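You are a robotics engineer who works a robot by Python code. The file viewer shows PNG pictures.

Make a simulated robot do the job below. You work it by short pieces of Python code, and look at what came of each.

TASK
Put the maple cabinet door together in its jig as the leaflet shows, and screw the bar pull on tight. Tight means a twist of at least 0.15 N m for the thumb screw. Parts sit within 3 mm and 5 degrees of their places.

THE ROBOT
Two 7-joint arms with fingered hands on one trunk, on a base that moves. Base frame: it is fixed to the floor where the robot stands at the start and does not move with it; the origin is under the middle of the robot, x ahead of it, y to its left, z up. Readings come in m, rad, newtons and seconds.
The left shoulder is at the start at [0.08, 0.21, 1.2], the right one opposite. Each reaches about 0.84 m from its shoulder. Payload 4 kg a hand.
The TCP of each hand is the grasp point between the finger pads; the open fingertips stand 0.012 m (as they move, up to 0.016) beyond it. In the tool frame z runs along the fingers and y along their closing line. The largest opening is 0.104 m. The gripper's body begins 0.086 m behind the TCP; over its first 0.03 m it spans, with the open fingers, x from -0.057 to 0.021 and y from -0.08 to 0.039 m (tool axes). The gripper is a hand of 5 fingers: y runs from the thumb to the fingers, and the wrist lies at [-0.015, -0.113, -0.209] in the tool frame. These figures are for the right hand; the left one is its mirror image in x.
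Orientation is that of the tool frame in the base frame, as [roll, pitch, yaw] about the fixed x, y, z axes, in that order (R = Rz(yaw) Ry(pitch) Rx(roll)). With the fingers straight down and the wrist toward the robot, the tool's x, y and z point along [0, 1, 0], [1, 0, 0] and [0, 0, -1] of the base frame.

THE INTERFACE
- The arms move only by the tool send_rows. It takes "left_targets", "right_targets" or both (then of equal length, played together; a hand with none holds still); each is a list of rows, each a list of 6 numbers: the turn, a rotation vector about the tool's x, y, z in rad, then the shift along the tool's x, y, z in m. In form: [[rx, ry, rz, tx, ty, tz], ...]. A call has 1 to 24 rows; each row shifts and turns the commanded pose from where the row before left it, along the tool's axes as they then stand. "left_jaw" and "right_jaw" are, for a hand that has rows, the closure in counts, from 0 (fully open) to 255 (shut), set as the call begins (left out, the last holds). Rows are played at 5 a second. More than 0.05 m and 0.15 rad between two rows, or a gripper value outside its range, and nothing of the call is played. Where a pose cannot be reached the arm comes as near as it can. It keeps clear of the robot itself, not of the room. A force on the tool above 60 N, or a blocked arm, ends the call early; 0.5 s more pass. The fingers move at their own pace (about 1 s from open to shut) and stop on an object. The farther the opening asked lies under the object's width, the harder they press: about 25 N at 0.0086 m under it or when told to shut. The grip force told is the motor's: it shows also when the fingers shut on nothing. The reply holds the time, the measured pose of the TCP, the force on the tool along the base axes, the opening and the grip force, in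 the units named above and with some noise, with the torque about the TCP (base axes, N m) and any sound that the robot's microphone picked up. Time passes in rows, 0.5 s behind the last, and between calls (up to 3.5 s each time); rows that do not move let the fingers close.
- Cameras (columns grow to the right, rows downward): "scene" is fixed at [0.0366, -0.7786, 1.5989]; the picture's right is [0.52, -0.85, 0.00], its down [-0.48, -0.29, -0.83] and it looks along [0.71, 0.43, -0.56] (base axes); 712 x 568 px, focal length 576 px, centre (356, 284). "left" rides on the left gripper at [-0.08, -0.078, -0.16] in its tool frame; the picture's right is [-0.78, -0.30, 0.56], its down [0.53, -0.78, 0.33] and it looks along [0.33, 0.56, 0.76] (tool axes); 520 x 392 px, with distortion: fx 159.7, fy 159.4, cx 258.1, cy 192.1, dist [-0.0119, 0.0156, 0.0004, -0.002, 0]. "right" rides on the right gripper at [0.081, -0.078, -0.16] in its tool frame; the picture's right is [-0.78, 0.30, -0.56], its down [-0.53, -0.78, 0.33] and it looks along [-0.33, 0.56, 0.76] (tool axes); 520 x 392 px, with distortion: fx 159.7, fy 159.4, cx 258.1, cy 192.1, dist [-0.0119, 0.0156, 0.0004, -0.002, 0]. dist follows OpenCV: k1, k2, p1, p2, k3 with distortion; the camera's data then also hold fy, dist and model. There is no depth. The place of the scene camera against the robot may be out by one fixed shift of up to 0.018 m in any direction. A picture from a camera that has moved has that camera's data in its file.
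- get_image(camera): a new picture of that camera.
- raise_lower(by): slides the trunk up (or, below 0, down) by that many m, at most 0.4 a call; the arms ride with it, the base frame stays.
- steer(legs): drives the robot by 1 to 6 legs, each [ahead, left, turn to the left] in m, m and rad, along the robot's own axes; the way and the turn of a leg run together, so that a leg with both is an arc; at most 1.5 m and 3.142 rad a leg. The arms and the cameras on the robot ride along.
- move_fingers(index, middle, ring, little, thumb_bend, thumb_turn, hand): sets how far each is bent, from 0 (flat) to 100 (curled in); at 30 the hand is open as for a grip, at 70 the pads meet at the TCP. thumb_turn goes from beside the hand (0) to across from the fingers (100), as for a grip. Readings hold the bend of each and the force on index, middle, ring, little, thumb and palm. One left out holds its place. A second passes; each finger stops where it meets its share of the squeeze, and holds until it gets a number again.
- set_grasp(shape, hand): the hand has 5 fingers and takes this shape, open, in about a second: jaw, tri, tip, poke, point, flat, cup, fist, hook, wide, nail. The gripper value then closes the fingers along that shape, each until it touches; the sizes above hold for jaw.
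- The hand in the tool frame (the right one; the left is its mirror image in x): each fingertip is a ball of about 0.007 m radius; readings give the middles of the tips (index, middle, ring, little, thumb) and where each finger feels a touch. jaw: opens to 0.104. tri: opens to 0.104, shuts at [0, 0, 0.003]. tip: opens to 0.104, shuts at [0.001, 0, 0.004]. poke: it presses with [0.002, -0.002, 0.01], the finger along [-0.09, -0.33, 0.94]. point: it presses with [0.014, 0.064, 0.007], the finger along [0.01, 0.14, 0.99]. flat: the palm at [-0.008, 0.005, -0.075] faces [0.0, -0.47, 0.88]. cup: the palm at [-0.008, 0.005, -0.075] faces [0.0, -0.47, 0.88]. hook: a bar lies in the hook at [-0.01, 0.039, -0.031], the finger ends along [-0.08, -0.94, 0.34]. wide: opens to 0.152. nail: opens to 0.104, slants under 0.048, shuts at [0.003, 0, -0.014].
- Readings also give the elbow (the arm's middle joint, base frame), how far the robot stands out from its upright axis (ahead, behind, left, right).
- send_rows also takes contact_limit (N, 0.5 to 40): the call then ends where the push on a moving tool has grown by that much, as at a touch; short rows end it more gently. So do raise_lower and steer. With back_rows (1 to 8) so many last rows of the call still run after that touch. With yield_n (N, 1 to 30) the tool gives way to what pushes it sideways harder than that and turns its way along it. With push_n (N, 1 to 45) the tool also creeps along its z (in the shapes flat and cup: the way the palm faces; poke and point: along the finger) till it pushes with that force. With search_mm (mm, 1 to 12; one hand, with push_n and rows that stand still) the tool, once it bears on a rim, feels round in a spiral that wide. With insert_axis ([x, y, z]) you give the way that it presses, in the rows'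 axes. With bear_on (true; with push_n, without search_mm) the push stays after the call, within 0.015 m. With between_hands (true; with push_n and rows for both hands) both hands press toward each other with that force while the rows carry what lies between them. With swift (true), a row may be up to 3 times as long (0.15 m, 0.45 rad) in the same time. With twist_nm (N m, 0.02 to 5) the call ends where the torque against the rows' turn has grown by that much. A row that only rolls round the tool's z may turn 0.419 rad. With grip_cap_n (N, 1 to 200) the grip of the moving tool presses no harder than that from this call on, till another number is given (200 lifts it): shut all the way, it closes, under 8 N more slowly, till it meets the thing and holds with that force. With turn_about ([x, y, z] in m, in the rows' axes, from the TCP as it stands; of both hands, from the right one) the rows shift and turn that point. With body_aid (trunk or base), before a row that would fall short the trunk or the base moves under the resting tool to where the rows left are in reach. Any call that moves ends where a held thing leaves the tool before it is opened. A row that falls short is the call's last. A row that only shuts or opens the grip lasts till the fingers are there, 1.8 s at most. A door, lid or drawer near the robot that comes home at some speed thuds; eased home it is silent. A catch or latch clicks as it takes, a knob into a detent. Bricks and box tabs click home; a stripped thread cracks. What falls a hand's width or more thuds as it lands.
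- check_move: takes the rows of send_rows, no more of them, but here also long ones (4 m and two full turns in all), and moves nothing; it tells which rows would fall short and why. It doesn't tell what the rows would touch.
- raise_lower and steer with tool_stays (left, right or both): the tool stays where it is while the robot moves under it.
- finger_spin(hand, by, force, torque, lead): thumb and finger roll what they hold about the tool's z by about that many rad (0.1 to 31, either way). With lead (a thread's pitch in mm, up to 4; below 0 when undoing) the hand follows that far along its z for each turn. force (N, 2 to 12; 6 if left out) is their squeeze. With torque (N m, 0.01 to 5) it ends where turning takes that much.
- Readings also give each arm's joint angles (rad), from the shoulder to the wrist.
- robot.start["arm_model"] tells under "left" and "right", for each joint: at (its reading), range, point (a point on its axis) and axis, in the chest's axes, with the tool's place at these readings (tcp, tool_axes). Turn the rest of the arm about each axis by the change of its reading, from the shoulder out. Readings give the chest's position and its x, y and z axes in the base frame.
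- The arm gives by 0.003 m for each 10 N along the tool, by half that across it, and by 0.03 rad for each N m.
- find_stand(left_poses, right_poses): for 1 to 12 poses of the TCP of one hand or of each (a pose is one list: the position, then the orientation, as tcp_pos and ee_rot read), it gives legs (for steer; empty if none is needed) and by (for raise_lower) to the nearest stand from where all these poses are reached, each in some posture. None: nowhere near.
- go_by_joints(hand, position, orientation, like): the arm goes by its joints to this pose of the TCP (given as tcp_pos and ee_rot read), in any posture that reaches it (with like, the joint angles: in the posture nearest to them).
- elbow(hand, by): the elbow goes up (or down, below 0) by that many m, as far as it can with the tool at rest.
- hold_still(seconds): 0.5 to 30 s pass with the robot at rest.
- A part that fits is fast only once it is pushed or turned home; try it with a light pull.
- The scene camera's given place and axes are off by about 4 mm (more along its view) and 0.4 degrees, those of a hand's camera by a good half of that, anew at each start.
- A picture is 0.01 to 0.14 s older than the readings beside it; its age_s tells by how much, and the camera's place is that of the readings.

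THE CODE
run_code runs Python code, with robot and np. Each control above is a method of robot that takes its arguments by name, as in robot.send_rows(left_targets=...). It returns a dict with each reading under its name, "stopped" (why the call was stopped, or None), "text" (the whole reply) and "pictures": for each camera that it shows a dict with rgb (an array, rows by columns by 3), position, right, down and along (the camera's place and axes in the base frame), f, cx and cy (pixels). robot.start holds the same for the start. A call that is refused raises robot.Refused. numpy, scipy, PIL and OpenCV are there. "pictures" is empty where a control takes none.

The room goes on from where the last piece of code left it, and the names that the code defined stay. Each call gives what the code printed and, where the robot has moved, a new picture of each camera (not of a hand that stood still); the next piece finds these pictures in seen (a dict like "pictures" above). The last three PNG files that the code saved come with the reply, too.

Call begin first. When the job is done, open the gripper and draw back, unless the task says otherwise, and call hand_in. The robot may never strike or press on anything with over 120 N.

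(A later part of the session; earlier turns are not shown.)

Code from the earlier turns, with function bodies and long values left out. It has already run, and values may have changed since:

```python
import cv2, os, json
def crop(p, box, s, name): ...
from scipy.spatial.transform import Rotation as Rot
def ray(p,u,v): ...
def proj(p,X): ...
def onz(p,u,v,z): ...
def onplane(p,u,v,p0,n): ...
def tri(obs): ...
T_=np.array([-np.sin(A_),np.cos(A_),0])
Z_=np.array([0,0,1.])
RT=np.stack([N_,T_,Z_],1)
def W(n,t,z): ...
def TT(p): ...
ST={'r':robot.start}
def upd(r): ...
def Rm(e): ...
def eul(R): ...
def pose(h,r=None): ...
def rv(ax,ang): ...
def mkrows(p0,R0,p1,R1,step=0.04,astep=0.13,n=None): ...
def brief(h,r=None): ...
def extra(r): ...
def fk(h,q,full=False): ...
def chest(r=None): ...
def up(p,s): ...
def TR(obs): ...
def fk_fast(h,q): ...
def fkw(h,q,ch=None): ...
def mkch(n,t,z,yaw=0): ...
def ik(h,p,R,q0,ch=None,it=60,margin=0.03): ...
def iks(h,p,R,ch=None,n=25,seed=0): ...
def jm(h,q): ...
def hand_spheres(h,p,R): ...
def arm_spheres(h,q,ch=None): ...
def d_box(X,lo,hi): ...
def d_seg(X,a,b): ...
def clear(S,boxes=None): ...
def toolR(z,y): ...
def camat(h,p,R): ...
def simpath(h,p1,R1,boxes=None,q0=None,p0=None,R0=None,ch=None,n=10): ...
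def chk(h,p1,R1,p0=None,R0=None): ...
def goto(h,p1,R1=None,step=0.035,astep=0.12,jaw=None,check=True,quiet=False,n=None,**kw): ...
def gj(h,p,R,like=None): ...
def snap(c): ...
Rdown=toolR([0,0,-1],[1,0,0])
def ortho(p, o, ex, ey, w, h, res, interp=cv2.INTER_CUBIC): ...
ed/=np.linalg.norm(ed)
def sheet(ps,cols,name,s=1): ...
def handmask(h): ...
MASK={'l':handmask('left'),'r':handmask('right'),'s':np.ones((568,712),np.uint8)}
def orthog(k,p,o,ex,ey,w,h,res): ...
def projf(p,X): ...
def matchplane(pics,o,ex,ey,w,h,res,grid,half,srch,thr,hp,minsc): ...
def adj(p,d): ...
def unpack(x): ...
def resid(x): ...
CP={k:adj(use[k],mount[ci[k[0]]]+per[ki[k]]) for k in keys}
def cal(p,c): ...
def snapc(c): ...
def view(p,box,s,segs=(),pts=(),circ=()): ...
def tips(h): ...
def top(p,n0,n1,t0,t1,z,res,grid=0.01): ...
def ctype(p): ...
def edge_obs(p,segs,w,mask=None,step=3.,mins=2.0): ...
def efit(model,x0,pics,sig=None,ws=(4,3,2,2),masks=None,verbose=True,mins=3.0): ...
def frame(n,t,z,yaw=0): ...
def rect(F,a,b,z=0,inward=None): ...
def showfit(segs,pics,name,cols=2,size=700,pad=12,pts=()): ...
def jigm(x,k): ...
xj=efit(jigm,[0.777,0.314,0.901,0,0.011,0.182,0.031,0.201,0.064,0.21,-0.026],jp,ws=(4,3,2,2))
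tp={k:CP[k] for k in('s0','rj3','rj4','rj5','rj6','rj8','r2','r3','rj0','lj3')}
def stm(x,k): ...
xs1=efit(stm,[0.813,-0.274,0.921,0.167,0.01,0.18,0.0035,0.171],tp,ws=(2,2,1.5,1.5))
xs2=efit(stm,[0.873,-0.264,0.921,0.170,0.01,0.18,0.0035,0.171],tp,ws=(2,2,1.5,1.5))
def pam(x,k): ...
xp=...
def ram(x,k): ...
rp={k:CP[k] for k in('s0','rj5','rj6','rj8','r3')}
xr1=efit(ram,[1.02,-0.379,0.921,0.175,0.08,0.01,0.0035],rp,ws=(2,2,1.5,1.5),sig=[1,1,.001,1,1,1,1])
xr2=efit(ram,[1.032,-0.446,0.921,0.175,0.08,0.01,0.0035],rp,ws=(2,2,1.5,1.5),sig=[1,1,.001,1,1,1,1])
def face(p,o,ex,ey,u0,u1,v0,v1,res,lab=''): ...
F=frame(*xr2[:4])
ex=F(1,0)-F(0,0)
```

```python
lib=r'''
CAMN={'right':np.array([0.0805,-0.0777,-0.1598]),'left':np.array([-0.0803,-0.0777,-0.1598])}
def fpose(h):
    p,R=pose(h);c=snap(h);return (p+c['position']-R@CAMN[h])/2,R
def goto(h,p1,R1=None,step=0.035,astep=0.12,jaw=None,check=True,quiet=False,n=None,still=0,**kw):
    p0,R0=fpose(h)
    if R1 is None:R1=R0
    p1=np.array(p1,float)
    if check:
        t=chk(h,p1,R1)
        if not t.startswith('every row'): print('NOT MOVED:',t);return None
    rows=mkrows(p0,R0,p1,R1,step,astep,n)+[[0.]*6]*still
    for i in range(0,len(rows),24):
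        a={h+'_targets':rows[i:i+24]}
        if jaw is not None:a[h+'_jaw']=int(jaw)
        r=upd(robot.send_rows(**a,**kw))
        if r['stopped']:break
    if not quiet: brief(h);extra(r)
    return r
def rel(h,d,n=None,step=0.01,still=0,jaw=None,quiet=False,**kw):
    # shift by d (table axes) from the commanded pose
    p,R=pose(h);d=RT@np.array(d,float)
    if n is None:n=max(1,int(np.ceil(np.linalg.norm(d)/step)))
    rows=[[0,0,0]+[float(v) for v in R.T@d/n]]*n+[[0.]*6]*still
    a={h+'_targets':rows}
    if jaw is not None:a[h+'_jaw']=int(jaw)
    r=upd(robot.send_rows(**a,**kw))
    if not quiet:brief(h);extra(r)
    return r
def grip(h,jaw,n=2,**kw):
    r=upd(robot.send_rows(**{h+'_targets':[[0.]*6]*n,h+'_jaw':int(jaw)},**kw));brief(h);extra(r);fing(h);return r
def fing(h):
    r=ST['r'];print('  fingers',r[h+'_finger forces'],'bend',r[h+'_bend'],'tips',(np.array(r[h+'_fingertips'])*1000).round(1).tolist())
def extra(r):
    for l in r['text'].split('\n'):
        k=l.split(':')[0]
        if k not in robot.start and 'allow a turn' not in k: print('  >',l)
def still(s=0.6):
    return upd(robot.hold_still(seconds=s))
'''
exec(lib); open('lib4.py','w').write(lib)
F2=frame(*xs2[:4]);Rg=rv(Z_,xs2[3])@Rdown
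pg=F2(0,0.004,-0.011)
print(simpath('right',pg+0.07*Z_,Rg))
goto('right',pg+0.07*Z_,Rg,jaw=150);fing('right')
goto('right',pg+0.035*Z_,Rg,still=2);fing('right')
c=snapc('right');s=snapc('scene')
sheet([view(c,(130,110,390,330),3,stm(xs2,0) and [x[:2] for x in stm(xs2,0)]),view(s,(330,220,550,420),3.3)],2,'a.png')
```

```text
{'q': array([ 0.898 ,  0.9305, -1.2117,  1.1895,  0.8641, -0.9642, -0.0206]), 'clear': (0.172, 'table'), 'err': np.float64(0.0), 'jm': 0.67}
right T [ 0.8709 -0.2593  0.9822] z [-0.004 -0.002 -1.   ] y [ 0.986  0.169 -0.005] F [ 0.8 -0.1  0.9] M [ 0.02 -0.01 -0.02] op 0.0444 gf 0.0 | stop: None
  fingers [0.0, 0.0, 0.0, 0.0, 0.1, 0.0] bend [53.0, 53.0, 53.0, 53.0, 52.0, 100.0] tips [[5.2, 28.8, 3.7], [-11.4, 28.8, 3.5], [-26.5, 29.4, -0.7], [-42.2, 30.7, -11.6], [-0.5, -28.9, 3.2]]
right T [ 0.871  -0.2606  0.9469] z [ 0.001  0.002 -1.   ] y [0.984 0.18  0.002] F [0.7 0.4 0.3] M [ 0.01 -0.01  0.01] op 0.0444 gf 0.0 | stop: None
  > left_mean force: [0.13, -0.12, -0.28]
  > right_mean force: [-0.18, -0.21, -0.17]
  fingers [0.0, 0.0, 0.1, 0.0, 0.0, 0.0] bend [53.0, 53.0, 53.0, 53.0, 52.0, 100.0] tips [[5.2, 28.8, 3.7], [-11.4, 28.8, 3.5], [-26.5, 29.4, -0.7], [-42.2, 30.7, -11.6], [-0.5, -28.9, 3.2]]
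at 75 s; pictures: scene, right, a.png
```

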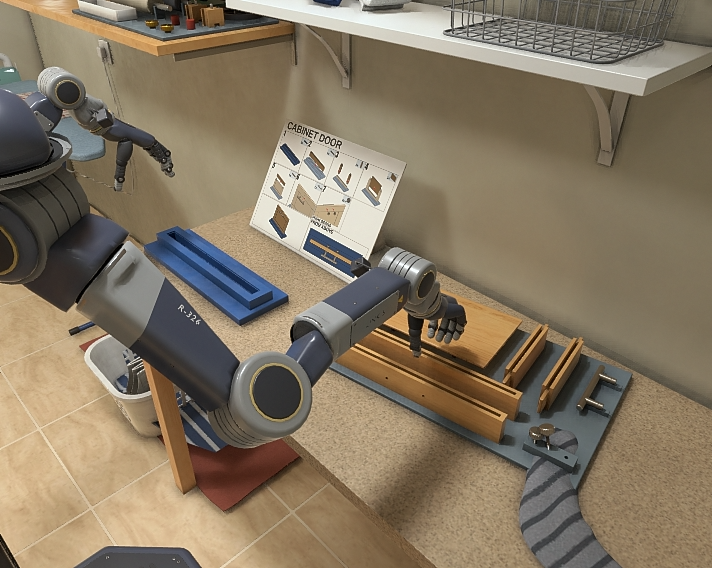

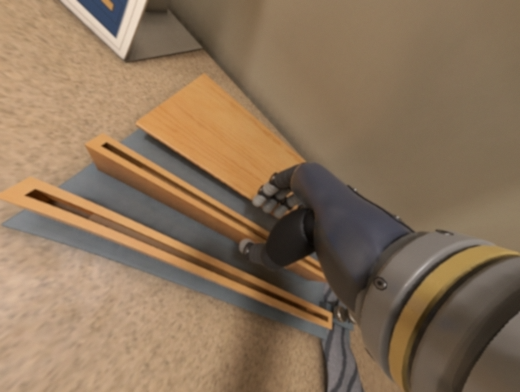

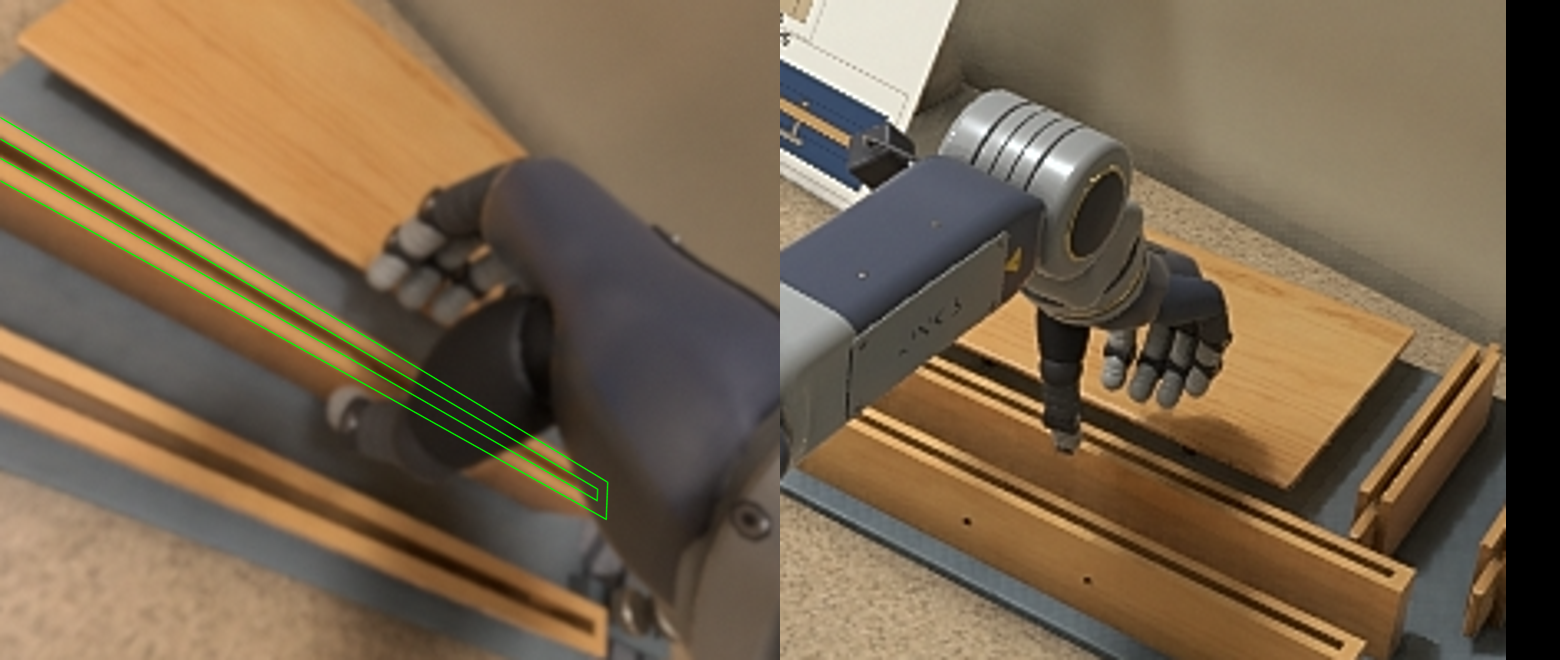

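```python
goto('right',pg,Rg,step=0.008,contact_limit=5,still=1)
grip('right',255,n=4)
rel('right',[0,0,0.02],step=0.005,still=3);fing('right')
c=snapc('right');s=snapc('scene')
sheet([view(c,(0,80,390,360),2.5),view(s,(310,240,550,440),3.3)],2,'a.png')
```

```text
right T [ 0.8713 -0.2604  0.9113] z [ 0.005  0.001 -1.   ] y [0.985 0.174 0.005] F [ 0.4 -0.2  0.5] M [0.01 0.   0.01] op 0.0444 gf 0.1 | stop: None
right T [ 0.8706 -0.2588  0.9109] z [ 0.001  0.003 -1.   ] y [0.985 0.172 0.002] F [-0.5  0.3  0.9] M [ 0.01 -0.01  0.18] op 0.0129 gf 24.6 | stop: None
  > left_mean force: [0.04, -0.04, -0.02]
  > right_mean force: [0.21, -0.03, 0.3]
  > right_touch: [[0.0053, 0.0081, 0.0027], [-0.0098, 0.0065, 0.005], [-0.0272, 0.0056, 0.0006], [-0.042, 0.005, -0.012], [0.0013, -0.0106, 0.002]]
  fingers [10.8, 6.8, 3.6, 1.5, 22.8, 0.0] bend [67.0, 67.0, 67.0, 70.0, 63.0, 100.0] tips [[5.0, 11.2, 3.6], [-9.9, 12.2, 3.7], [-26.7, 10.5, -0.7], [-43.4, 10.7, -12.0], [0.7, -15.7, 1.7]]
right T [ 0.8706 -0.2594  0.9312] z [ 0.002  0.    -1.   ] y [0.986 0.164 0.002] F [-0.1  0.2 -2.1] M [0.01 0.03 0.01] op 0.0114 gf 25.0 | stop: None
  > left_mean force: [-0.14, -0.22, -0.17]
  > right_mean force: [-0.15, 0.06, -1.97]
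  > right_touch: [[0.0076, 0.0082, 0.0047], [-0.0103, 0.0076, 0.0044], [-0.0262, 0.0049, -0.0006], [-0.0412, 0.003, -0.0114], [0.0023, -0.0112, 0.0029]]
  fingers [14.3, 6.3, 3.1, 0.6, 24.2, 0.0] bend [66.0, 67.0, 69.0, 71.0, 63.0, 100.0] tips [[8.3, 11.4, 4.6], [-10.4, 10.7, 4.2], [-26.9, 10.3, 0.3], [-42.1, 7.1, -12.8], [2.1, -15.9, 3.2]]
at 81 s; pictures: scene, right, a.png
```

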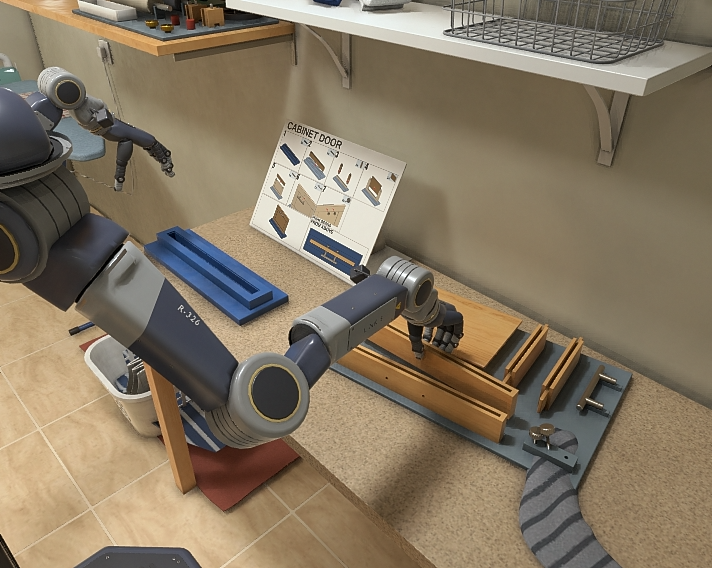

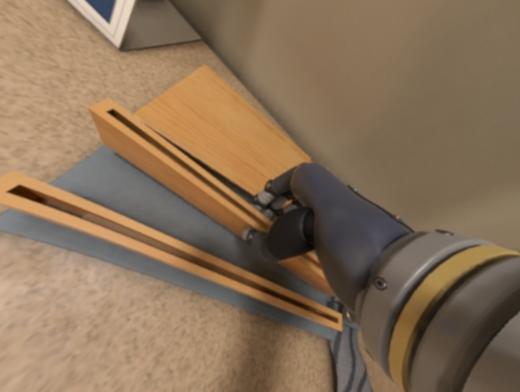

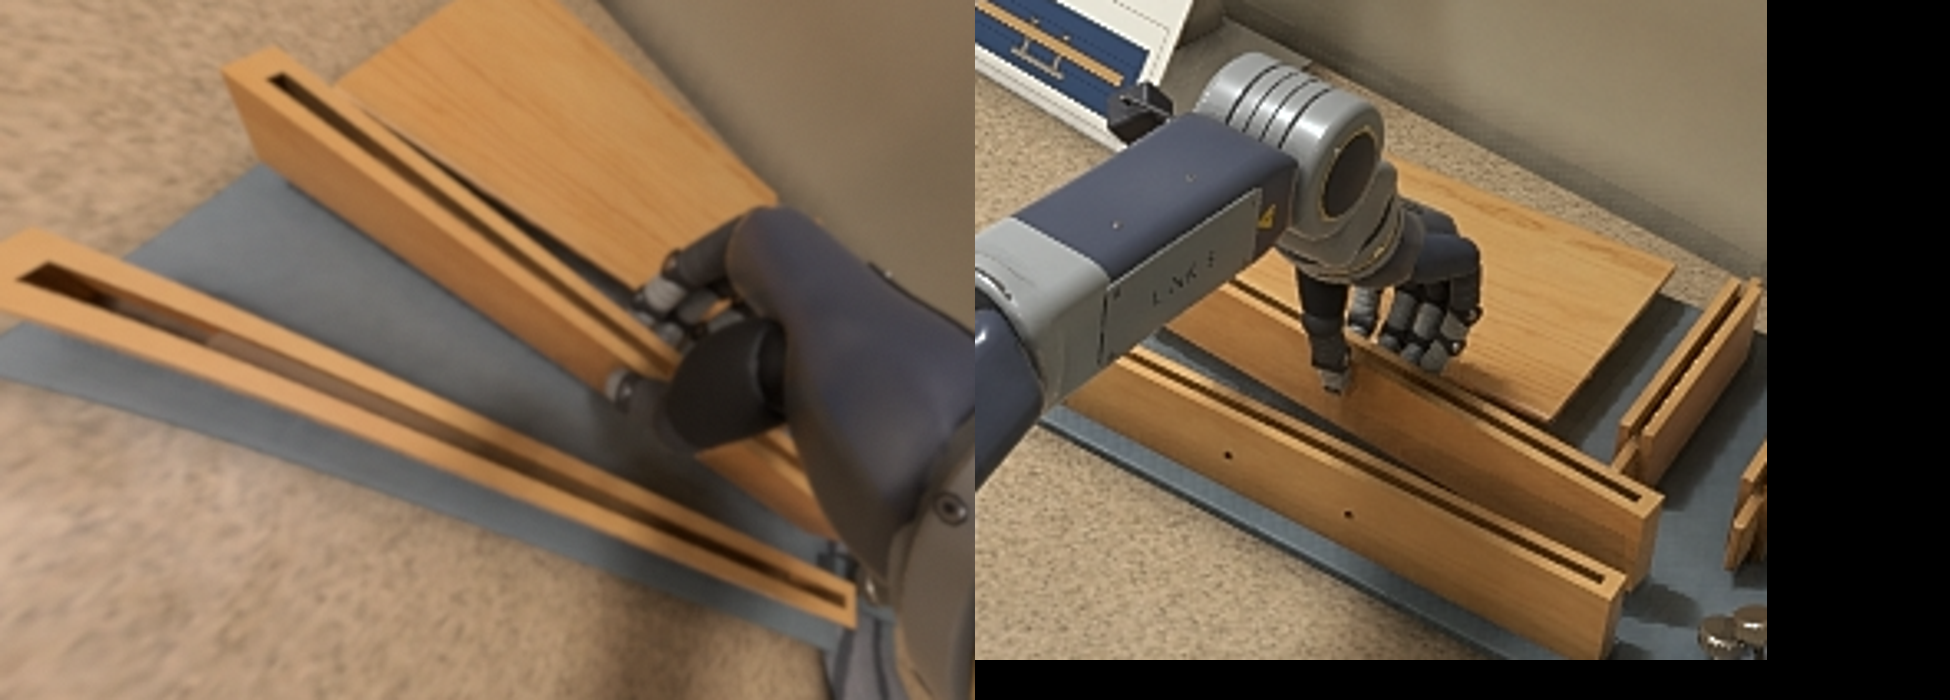

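```python
rel('right',[0,0,0.08],step=0.012,still=3);fing('right')
lib=r'''
def boxsegs(o,R,half,cam,faces=None):
    # the edges of a box that a camera at cam can see
    o=np.array(o);half=np.array(half);c=R.T@(cam-o);S=[]
    for a in range(3):
        b,d=(a+1)%3,(a+2)%3
        for sb in(1,-1):
            for sd in(1,-1):
                vb=sb*c[b]>half[b];vd=sd*c[d]>half[d]
                if not(vb or vd): S.append(None);continue
                p=np.zeros(3);p[b]=sb*half[b];p[d]=sd*half[d];q=p.copy();p[a]=-half[a];q[a]=half[a]
                S.append((o+R@p,o+R@q))
    return S
def P6(x,o0,R0): return o0+RT@x[:3],Rot.from_rotvec(RT@x[3:6]).as_matrix()@R0
# stile axes: x thickness, y length, z toward the groove face
def stile_segs(o,R,cam):
    S=boxsegs(o,R,[0.01,0.18,0.025],cam)
    g=rect(lambda a,b,c=0:o+R@np.array([a,b,c]),0.003,0.1715,0.025,-1)
    return S+(g if (R.T@(cam-o))[2]>0.035 else [None]*4)
# rail axes: x thickness, y length, z toward the groove face
def rail_segs(o,R,cam):
    S=boxsegs(o,R,[0.01,0.08,0.025],cam);c=R.T@(cam-o)
    S+=[(o+R@[s*.003,-.08,.025],o+R@[s*.003,.08,.025],R@[s,0,0]) if c[2]>0.035 else None for s in(1,-1)]
    for s in(1,-1):
        T=boxsegs(o+R@[0,s*0.0925,0],R,[0.003,0.0125,0.016],cam)
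        for i,t in enumerate(T):
            if t is not None and s*c[1]<0.08 and min(s*(R.T@(t[0]-o))[1],s*(R.T@(t[1]-o))[1])<0.1:T[i]=None
        S+=T
    return S
def fitpose(segf,o0,R0,pics,ws=(5,4,3,2,2),sig=(.01,.01,.01,.1,.1,.1),masks=None,show=None,size=800,drop=None,mins=3.0):
    vis={}
    def model(x,k):
        o,R=P6(x,o0,R0);S=segf(o,R,pics[k]['position'])
        if k not in vis: vis[k]=[s is not None for s in S]
        if drop and k in drop: S=[None if i in drop[k] else s for i,s in enumerate(S)]
        return S
    x=efit(model,np.zeros(6),pics,sig=sig,ws=ws,masks=masks,mins=mins)
    o,R=P6(x,o0,R0)
    if show:showfit(lambda k:model(x,k),pics,show,size=size)
    return o,R
def desc(o,R,R_ref=None):
    print('at',TT(o),'rot(deg, n t z)',np.degrees(TT(Rot.from_matrix(R@(RT if R_ref is None else R_ref).T).as_rotvec())).round(2))
def tomask(h,p,extra_poly=None):
    m=MASK[h[0]].copy()
    return m
def armmask(p,hands=('left','right'),base=None):
    H,Wd=p['rgb'].shape[:2];m=np.ones((H,Wd),np.uint8) if base is None else base.copy()
    for h in hands:
        S=arm_spheres(h,np.array(ST['r'][h+'_joint angles']));pp,R=pose(h)
        T=tips(h);kn=pp+R@np.array([-0.018 if h=='right' else 0.018,0.03,-0.05]);tb=pp+R@np.array([0,-0.04,-0.07])
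        E=[np.r_[t+(kn-t)*f*1.0,0.012+0.012*f] for t in T[:4] for f in(0,.33,.66,1)]+[np.r_[T[4]+(tb-T[4])*f,0.012+.008*f] for f in(0,.33,.66,1)]
        for s in np.vstack([S,E]):
            d=(s[:3]-p['position'])@p['along']
            if d>0.05 and np.linalg.norm(s[:3]-p['position'])>0.07:
                uv=projf(p,s[:3])[0];cv2.circle(m,(int(uv[0]),int(uv[1])),int(s[3]*p['f']/d*1.1)+1,0,-1)
    return m
def handm(h):
    # own hand with nearly shut fingers
    m=np.ones((392,520),np.uint8)
    poly=np.array([[0,225],[70,222],[100,205],[160,175],[195,152],[225,157],[255,175],[270,200],[262,218],[282,232],[280,250],[255,265],[205,266],[185,300],[155,330],[140,375],[120,392],[0,392]])
    if h=='right':poly=np.c_[520-poly[:,0],poly[:,1]]
    cv2.fillPoly(m,[poly.astype(np.int32)],0);return cv2.erode(m,np.ones((5,5),np.uint8))
HM={'left':handm('left'),'right':handm('right')}
def look(cams=('right','left','scene')):
    pics={c:snapc(c) for c in cams};masks={}
    for c in cams:
        masks[c]=armmask(pics[c]) if c=='scene' else armmask(pics[c],[x for x in('left','right') if x!=c],HM[c])
    return pics,masks
'''
exec(lib); open('lib5.py','w').write(lib)
pics,masks=look(('right','scene'))
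p,R=fpose('right');Ro=rv(Z_,xs2[3]-0.11)@RT;o=p+Ro@np.array([-0.002,-0.004,-0.012])
o,Ro=fitpose(stile_segs,o,Ro,pics,masks=masks,ws=(8,6,4,3,2,2),show='a.png');desc(o,Ro)
```

```text
right T [ 0.871  -0.2598  1.0121] z [ 0.002  0.    -1.   ] y [0.986 0.164 0.002] F [ 0.3 -0.  -2.1] M [ 0.02 -0.01  0.01] op 0.0113 gf 24.8 | stop: None
  > left_mean force: [-0.27, -0.16, -0.07]
  > right_mean force: [0.0, 0.38, -2.35]
  > right_touch: [[0.0059, 0.0078, 0.0041], [-0.0098, 0.0065, 0.004], [-0.0274, 0.0049, -0.0004], [-0.0411, 0.0041, -0.0121], [-0.0001, -0.0115, 0.0025]]
  fingers [12.9, 7.1, 3.4, 0.4, 24.0, 0.0] bend [66.0, 67.0, 68.0, 70.0, 63.0, 100.0] tips [[6.7, 12.5, 4.8], [-10.4, 10.7, 4.2], [-26.9, 10.3, 0.3], [-42.4, 9.1, -13.1], [-0.5, -16.1, 2.1]]
x [ 0.0012  0.0002 -0.0036 -0.0152 -0.0119  0.0102] 
sd [0.0002 0.0003 0.0003 0.0018 0.003  0.0012] {'right': (257, 0.11), 'scene': (120, 0.13)}
at [ 0.8704 -0.2635  0.9961] rot(deg, n t z) [-0.89 -0.66  4.24]
at 84 s; pictures: scene, right, a.png
```

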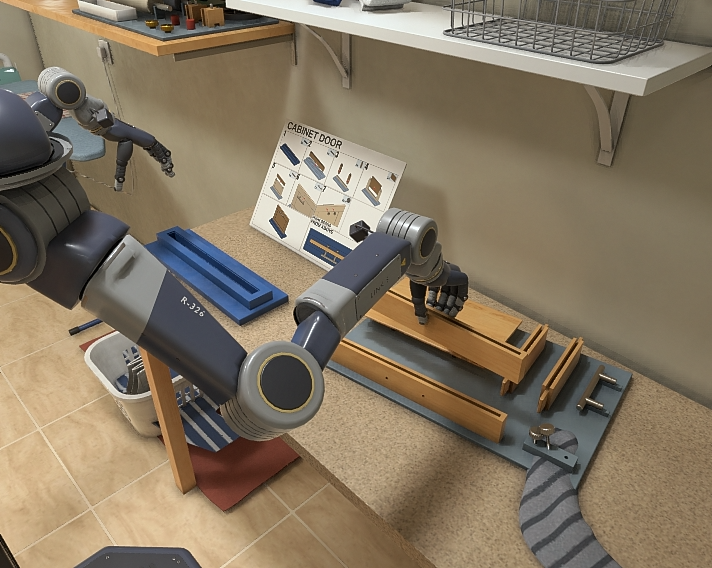

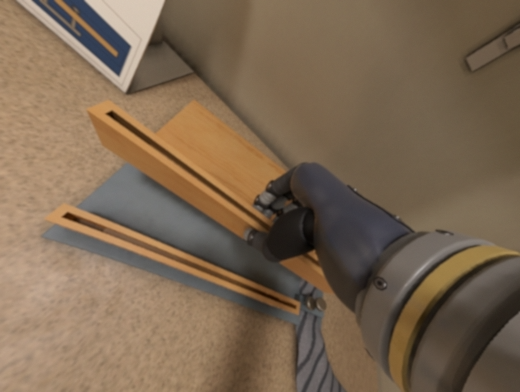

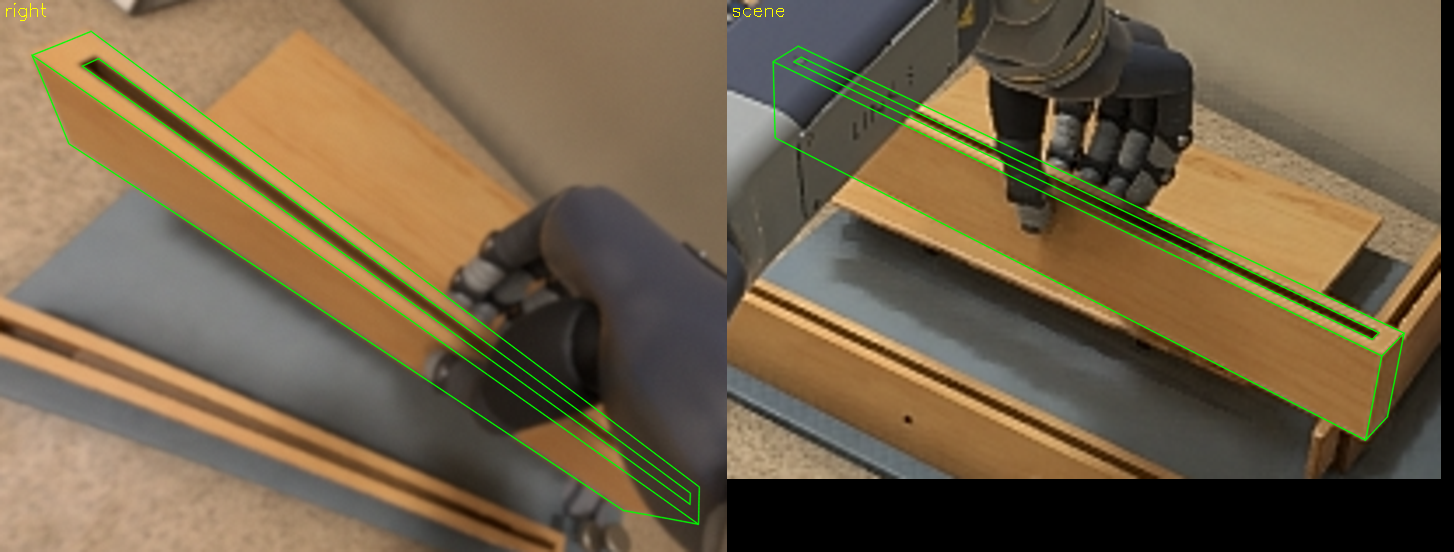

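```python
Sc=CP['s0']
print('basket',[TT(onz(Sc,u,v,z)) for u,v,z in[(85,356,.25),(85,356,.3),(120,395,.25),(140,435,0.0),(222,513,0),(185,490,0)]])
def inhand(h,o,Ro):
    p,R=fpose(h);return R.T@(o-p),R.T@Ro
def tcp_for(G,o,Ro):
    R=Ro@G[1].T;return o-R@G[0],R
G=inhand('right',o,Ro)
FJ=frame(*xj[:4]);RJ=RT@rv(Z_,xj[3])
p1,R1=tcp_for(G,W(0.776,-0.0,0.995),RJ)
print(simpath('right',p1,R1))
goto('right',p1,R1,step=0.025)
```

```text
basket [array([0.6137, 1.0301, 0.25  ]), array([0.5996, 0.9649, 0.3   ]), array([0.6175, 0.7621, 0.25  ]), array([0.6513, 0.7998, 0.    ]), array([0.6899, 0.329 , 0.    ]), array([0.6494, 0.4839, 0.    ])]
{'q': array([ 0.4637,  0.79  , -1.3025,  1.6389,  0.3091, -1.3746,  0.8679]), 'clear': (0.199, 'table'), 'err': np.float64(0.0), 'jm': 0.63}
right T [0.7752 0.0031 1.0098] z [-0.008  0.009 -1.   ] y [ 0.995  0.102 -0.007] F [-0.1 -0.1 -2.5] M [0.01 0.03 0.02] op 0.0113 gf 25.1 | stop: None
  > right_touch: [[0.0053, 0.0077, 0.004], [-0.0101, 0.0066, 0.0029], [-0.0268, 0.0043, 0.0004], [-0.0416, 0.0043, -0.0107], [0.0001, -0.0118, 0.0021]]
at 86 s; pictures: scene, right
```

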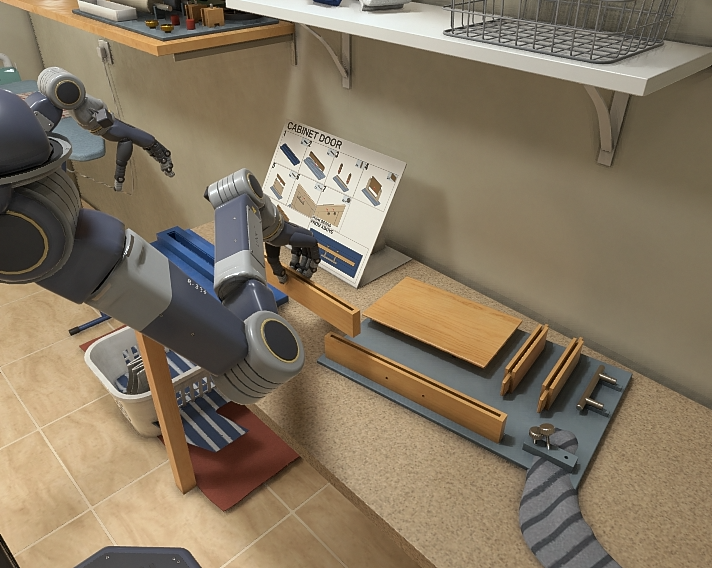

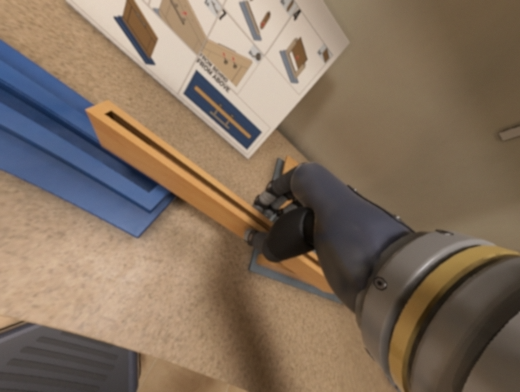

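```python
r=upd(robot.steer(legs=[[0,0.27,0]]));print(TT(r['chest position']),r['robot x, y, heading'],r['stopped']);extra(r)
p1,R1=tcp_for(G,FJ(0,0,0.025+0.015),RJ)
print(simpath('right',p1,R1))
goto('right',p1,R1,step=0.015,still=3)
Rl=rv(Z_,-0.5)@Rdown;pl_=W(0.70,0.62,1.0)
print(simpath('left',pl_,Rl))
goto('left',pl_,Rl,still=3)
pics,masks=look()
p,R=fpose('right');o,Ro=fitpose(stile_segs,p+R@G[0],R@G[1],pics,masks=masks,ws=(4,3,2,2),show='a.png');desc(o,Ro)
```

```text
[0.2579 0.3172 1.3495] [0.3265, 0.2384, -0.259] None
  > right_touch: [[0.006, 0.0087, 0.0038], [-0.0099, 0.0078, 0.0044], [-0.0276, 0.0053, 0.0012], [-0.0407, 0.0041, -0.0107], [-0.0001, -0.0122, 0.002]]
{'q': array([ 0.3214,  0.7459, -1.3212,  1.4811,  0.2189, -1.2705,  0.9696]), 'clear': (0.15, 'table'), 'err': np.float64(0.0001), 'jm': 0.64}
right T [0.7767 0.3117 0.9602] z [-0.008  0.013 -1.   ] y [ 0.996  0.094 -0.007] F [-0.4 -0.3 -1.8] M [0.01 0.   0.  ] op 0.0113 gf 24.9 | stop: None
  > left_mean force: [-0.04, -0.15, -0.04]
  > right_mean force: [0.37, 0.21, -2.54]
  > right_touch: [[0.0064, 0.0078, 0.0037], [-0.0107, 0.0068, 0.0043], [-0.0268, 0.0047, 0.0004], [-0.0413, 0.0041, -0.0106], [-0.0014, -0.0115, 0.0035]]
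{'q': array([ 1.4623,  0.5163, -1.2099,  1.7925,  0.8667, -1.3938, -0.5629]), 'clear': (0.132, 'woodshelf'), 'err': np.float64(0.0), 'jm': 0.41}
left T [0.7008 0.6183 1.    ] z [ 0.001 -0.    -1.   ] y [ 0.878 -0.479  0.001] F [-0.8 -0.3 -0.7] M [ 0.    0.02 -0.02] op 0.1036 gf 0.1 | stop: None
  > left_mean force: [0.02, -0.12, -0.23]
  > right_mean force: [-0.11, -0.12, -2.35]
  > right_touch: [[0.0057, 0.0082, 0.0039], [-0.0102, 0.0072, 0.004], [-0.0267, 0.0044, 0.0012], [-0.041, 0.0047, -0.0112], [-0.0004, -0.0121, 0.0026]]
x [-0.0015 -0.001   0.002   0.0175 -0.0152  0.0116] 
sd [0.0002 0.0002 0.0003 0.002  0.0026 0.0012] {'right': (258, 0.13), 'left': (146, 0.21), 'scene': (67, 0.13)}
at [0.7745 0.3069 0.9459] rot(deg, n t z) [ 0.84 -0.96  0.84]
at 93 s; pictures: scene, right, left, a.png
```

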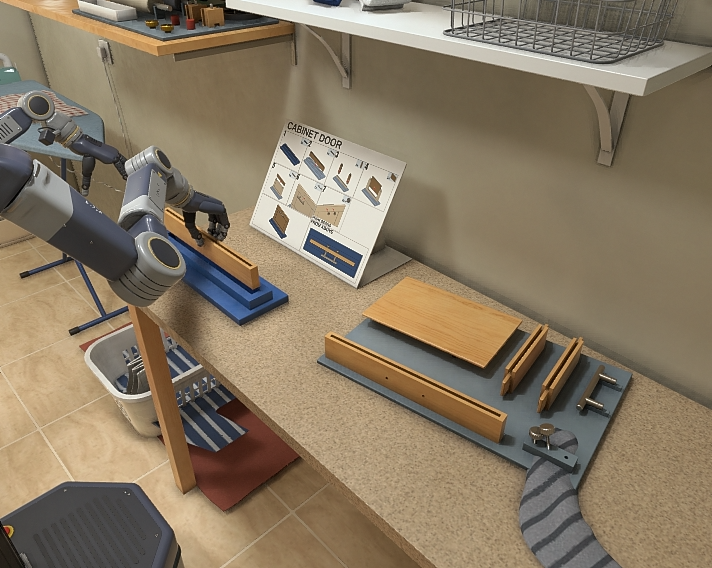

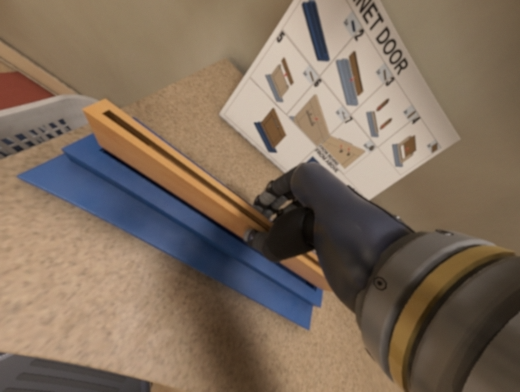

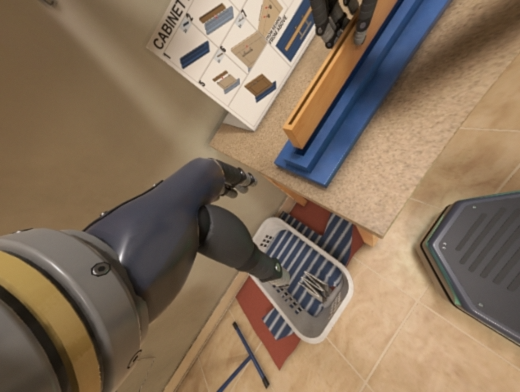

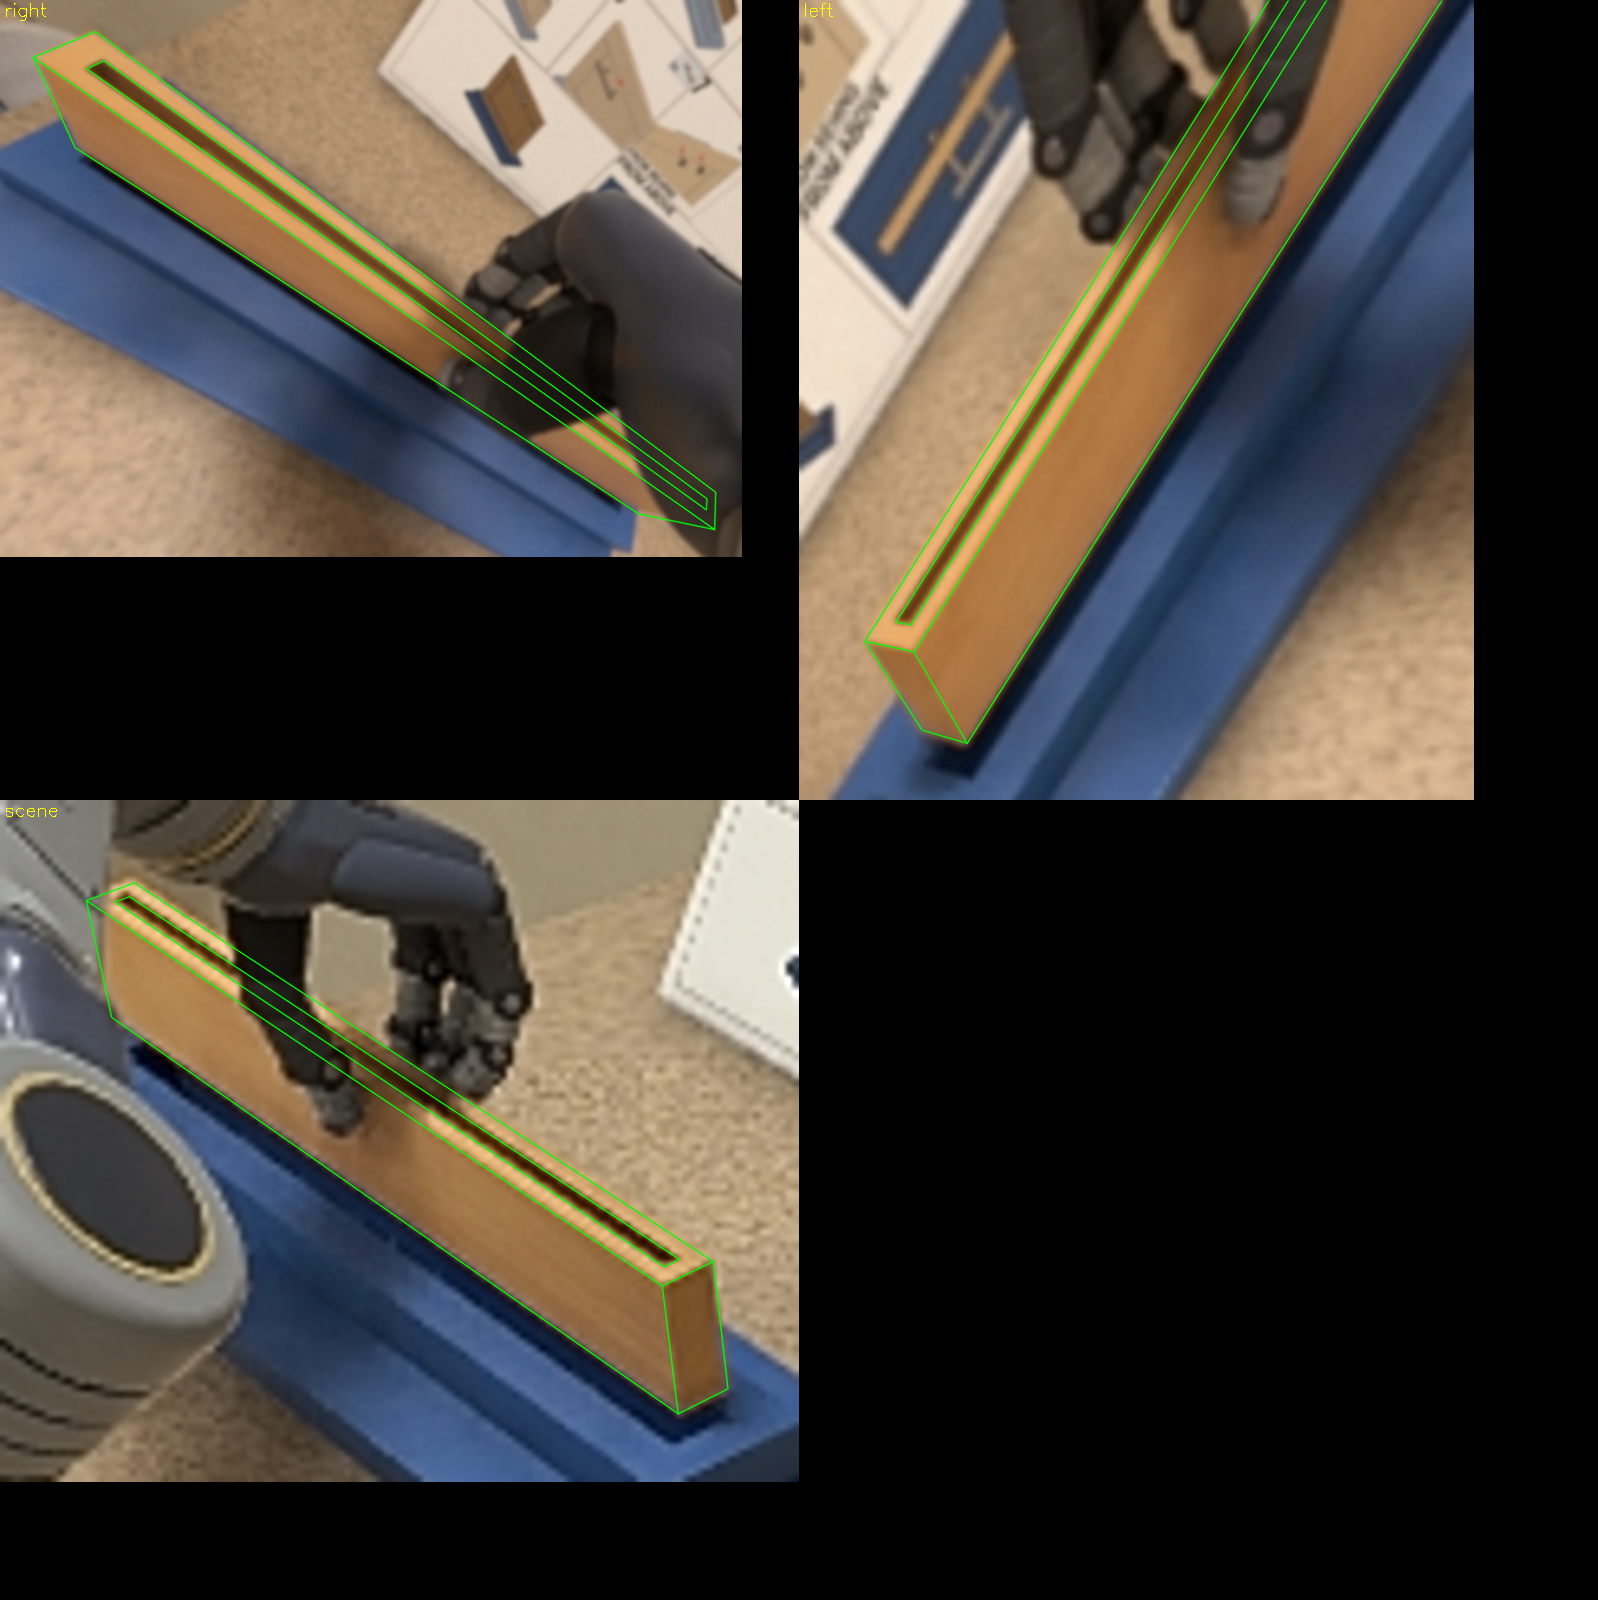

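```python
lib=r'''
def leafm(x,k):
    o=W(*x[:3]);Rl=Rot.from_rotvec(RT@x[3:6]).as_matrix()@np.stack([-T_,ed,np.cross(-T_,ed)],1)
    return rect(lambda a,b,c=0:o+Rl@np.array([a,b,c]),x[6],x[7],0,1)
def hull_mask(m,p,segs,pad=3):
    X=np.concatenate([np.linspace(s[0],s[1],8) for s in segs if s is not None]);X=X[(X-p['position'])@p['along']>0.02]
    if len(X)<3:return m
    uv=np.clip(projf(p,X),-2000,2000).astype(np.int32);q=np.zeros_like(m);cv2.fillConvexPoly(q,cv2.convexHull(uv),1)
    return m&(1-cv2.dilate(q,np.ones((2*pad+1,2*pad+1),np.uint8)))
def refcam(p,mask,anchors,occl=(),verbose=True,sg=(.0007,.0012)):
    m=mask.copy()
    for s in occl:m=hull_mask(m,p,s)
    d=np.zeros(6);sig=np.array([sg[0]]*3+[sg[1]]*3)
    for w in(3,2,1.5):
        o=edge_obs(adj(p,d),anchors,w,m,mins=5)
        if len(o)<20:return p
        X=np.array([anchors[a[0]][0]+a[1]*(anchors[a[0]][1]-anchors[a[0]][0]) for a in o]);uv=np.array([a[2] for a in o]);nn=np.array([a[3] for a in o])
        rs=lambda d:((projf(adj(p,d),X)-uv)*nn).sum(1)
        for it in range(3):
            r=rs(d);wt=1/np.sqrt(1+(r/(0.25*w))**2)/1.0
            J=np.stack([(rs(d+np.eye(6)[i]*1e-6)-r)/1e-6 for i in range(6)],1)*wt[:,None]
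            d=d-np.linalg.solve(J.T@J+np.diag(1/sig**2),J.T@(r*wt)+d/sig**2)
    if verbose:print('  refcam',(d*1000).round(1),len(o),np.median(np.abs(rs(d))).round(2))
    return adj(p,d)
def corr(h,o,Ro,o1,R1,step=0.008,astep=0.05,still=3,quiet=False,**kw):
    p,R=fpose(h);D=R1@Ro.T;rows=mkrows(p,R,o1+D@(p-o),D@R,step,astep)+[[0.]*6]*still
    for i in range(0,len(rows),24):
        r=upd(robot.send_rows(**{h+'_targets':rows[i:i+24]},**kw))
        if r['stopped']:break
    if not quiet:brief(h);extra(r)
    return r
def extra(r):
    for l in r['text'].split('\n'):
        k=l.split(':')[0]
        if k not in robot.start and 'allow a turn' not in k and '_touch' not in k and 'mean force' not in k: print('  >',l)
        if 'mean force' in k and np.linalg.norm(r[k])>0.6:print('  >',k,'(n t z)',TT(r[k]).round(2))
'''
exec(lib); open('lib6.py','w').write(lib)
lp={k:CP[k] for k in('s0','l2','lj0','lj2','lj4','lj5','lj6','rj0','rj1','lf0','lf1')}
xl=efit(leafm,[1.05,0.235,1.0,0,0,0,0.205,0.152],lp,ws=(8,6,4,3,2,2))
showfit(leafm(xl,0),{k:lp[k] for k in('s0','lj2','rj1')},'b.png',cols=3,size=500)
ANCH=jigm(xj,0)+leafm(xl,0)
def lookr(occl=(),cams=('right','left','scene'),anch=None):
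    pics,masks=look(cams)
    for c in cams:
        if c!='scene':pics[c]=refcam(pics[c],masks[c],anch or ANCH,[boxsegs(o,R,hf,pics[c]['position']) for o,R,hf in occl])
    return pics,masks
HST=[.01,.18,.025]
pics,masks=lookr([(o,Ro,HST)])
o,Ro=fitpose(stile_segs,o,Ro,pics,masks=masks,ws=(2,2));desc(o,Ro)
ot=FJ(0,0,0.025+0.006);corr('right',o,Ro,ot,RJ)
pics,masks=lookr([(ot,RJ,HST)])
o,Ro=fitpose(stile_segs,ot,RJ,pics,masks=masks,ws=(3,2,2));desc(o,Ro)
```

```text
x [ 1.0582  0.2438  0.9959 -0.0006  0.0455  0.0021  0.21    0.1499] 
sd [0.0002 0.0001 0.0001 0.0003 0.0011 0.0006 0.0001 0.0001] {'s0': (146, 0.08), 'l2': (128, 0.06), 'lj0': (133, 0.04), 'lj2': (140, 0.04), 'lj4': (128, 0.04), 'lj5': (136, 0.07), 'lj6': (108, 0.06), 'rj0': (136, 0.07), 'rj1': (133, 0.12), 'lf0': (141, 0.08), 'lf1': (130, 0.05)}
  refcam [ 0.6 -0.5 -0.6  0.3  0.4  0.2] 337 0.1
  refcam [-0.2 -0.6  0.5 -0.1  0.2  0. ] 235 0.11
x [ 0.0009  0.0005 -0.0005  0.0051  0.003   0.002 ] 
sd [0.0002 0.0002 0.0003 0.002  0.0026 0.0012] {'right': (260, 0.14), 'left': (149, 0.15), 'scene': (69, 0.1)}
at [0.7754 0.3073 0.9454] rot(deg, n t z) [ 1.14 -0.78  0.95]
right T [0.7777 0.3154 0.9507] z [-0.027 -0.006 -1.   ] y [ 0.997  0.074 -0.028] F [ 0.5 -0.8 -2.5] M [-0.01  0.01  0.01] op 0.0108 gf 25.0 | stop: None
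  > right_mean force (n t z) [-0.24  0.12 -1.97]
  refcam [-1.2 -0.3  1.  -0.1 -1.8 -0.7] 367 0.09
  refcam [-0.2 -0.6  0.6 -0.1  0.3  0.1] 225 0.11
x [-0.0001  0.0009 -0.0003  0.0023 -0.001  -0.0038] 
sd [0.0002 0.0002 0.0003 0.0022 0.0026 0.0012] {'right': (260, 0.11), 'left': (143, 0.13), 'scene': (66, 0.14)}
at [0.7758 0.3111 0.9363] rot(deg, n t z) [ 0.13 -0.06 -0.11]
at 94 s; pictures: scene, right, b.png
```

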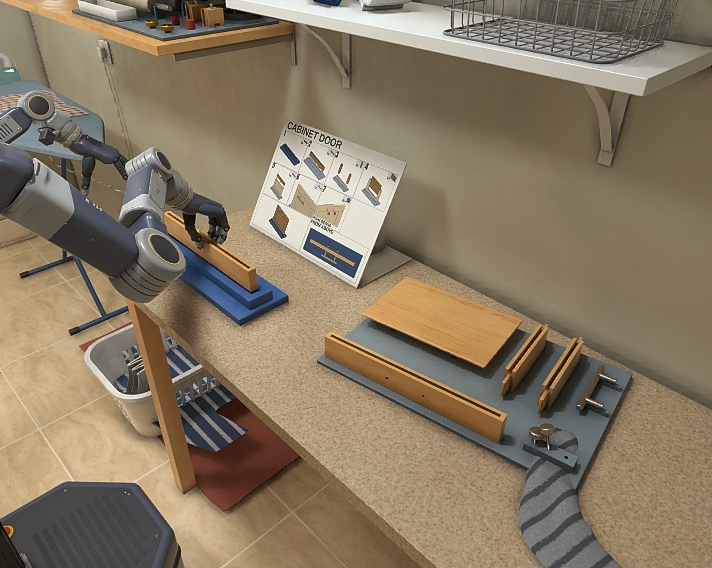

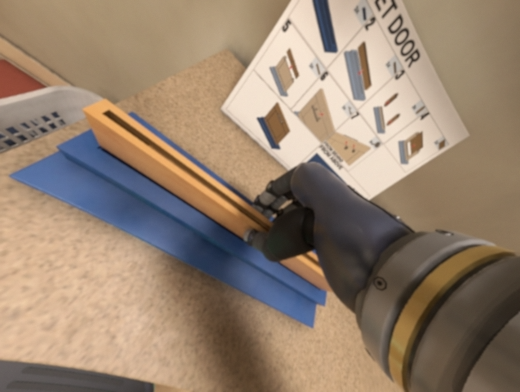

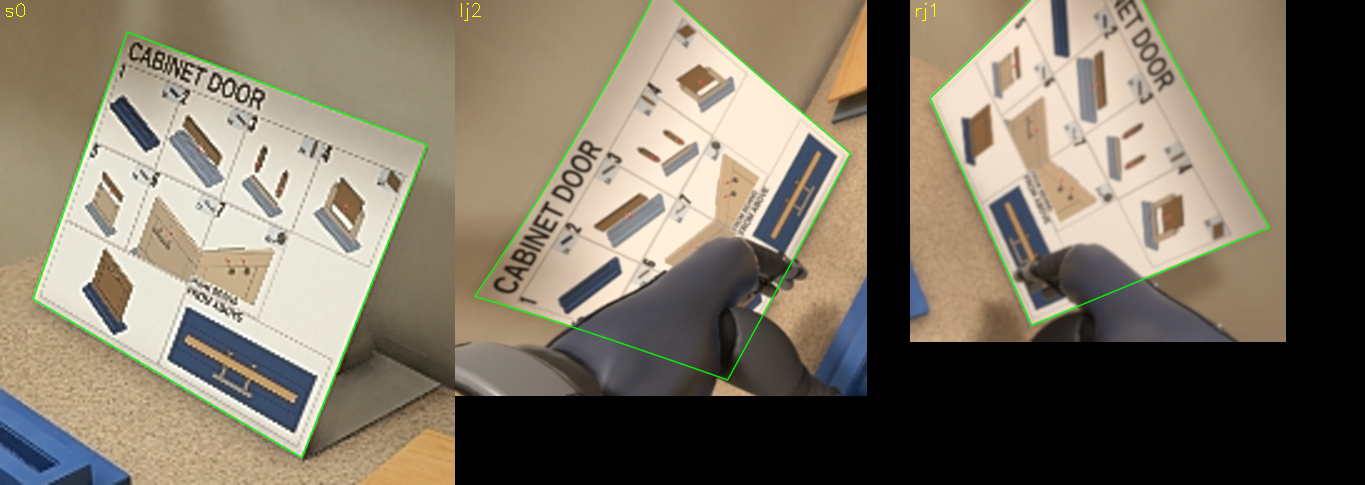

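```python
rel('right',[0.0002,-0.0006,0],n=1)
rel('right',[0,0,-0.016],step=0.002,still=3,contact_limit=5)
rel('right',[0,0,-0.016],step=0.002,still=3,contact_limit=5);fing('right')
pics,masks=lookr([(FJ(0,0,0.01),RJ,[.01,.18,.015])])
def stile_in(o,R,cam):
    S=stile_segs(o,R,cam)
    return [None if s is None or min(s[0][2],s[1][2])<0.90 else s for s in S]
o,Ro=fitpose(stile_in,FJ(0,0,0.0),RJ,pics,masks=masks,ws=(4,3,2,2),show='a.png',size=600);desc(o,Ro)
```

```text
right T [0.7777 0.3154 0.9514] z [-0.027 -0.004 -1.   ] y [ 0.997  0.074 -0.028] F [-0.1 -0.4 -2.6] M [0.01 0.   0.01] op 0.0109 gf 25.3 | stop: None
right T [0.7785 0.3156 0.9468] z [-0.027 -0.006 -1.   ] y [ 0.997  0.076 -0.028] F [-0.2 -0.3 -0.3] M [-0.   -0.02 -0.03] op 0.0103 gf 24.5 | stop: stopped in row 6 (right hand): the force on the tool changed by as much as was asked; the commanded pose now lies on the row's line, as far along as the tool got
  > stopped in row 6 (right hand): the force on the tool changed by as much as was asked; the commanded pose now lies on the row's line, as far along as the tool got
right T [0.7786 0.3159 0.9467] z [-0.029 -0.006 -1.   ] y [ 0.997  0.076 -0.03 ] F [ 0.2 -0.4  0.5] M [-0.    0.01 -0.03] op 0.0104 gf 24.9 | stop: stopped in row 3 (right hand): the force on the tool changed by as much as was asked; the commanded pose now lies on the row's line, as far along as the tool got
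  > stopped in row 3 (right hand): the force on the tool changed by as much as was asked; the commanded pose now lies on the row's line, as far along as the tool got
  fingers [12.7, 6.1, 2.7, 1.5, 23.1, 0.0] bend [67.0, 67.0, 68.0, 71.0, 63.0, 100.0] tips [[6.3, 11.8, 2.8], [-10.8, 10.8, 4.7], [-26.8, 10.3, -0.4], [-42.5, 6.9, -12.8], [0.6, -16.3, 2.7]]
  refcam [ 0.9 -0.4  0.3  0.1  0.3 -0.7] 384 0.09
  refcam [-0.1 -0.7  0.6 -0.1  0.4  0.1] 233 0.11
x [-0.0003 -0.001   0.0156 -0.0635 -0.2774 -0.0336] 
sd [0.0005 0.0007 0.0008 0.0039 0.0165 0.0016] {'right': (122, 0.14), 'left': (43, 1.14), 'scene': (63, 0.7)}
at [0.7757 0.3092 0.9211] rot(deg, n t z) [ -3.65 -15.89  -1.82]
at 98 s; pictures: scene, right, a.png
```

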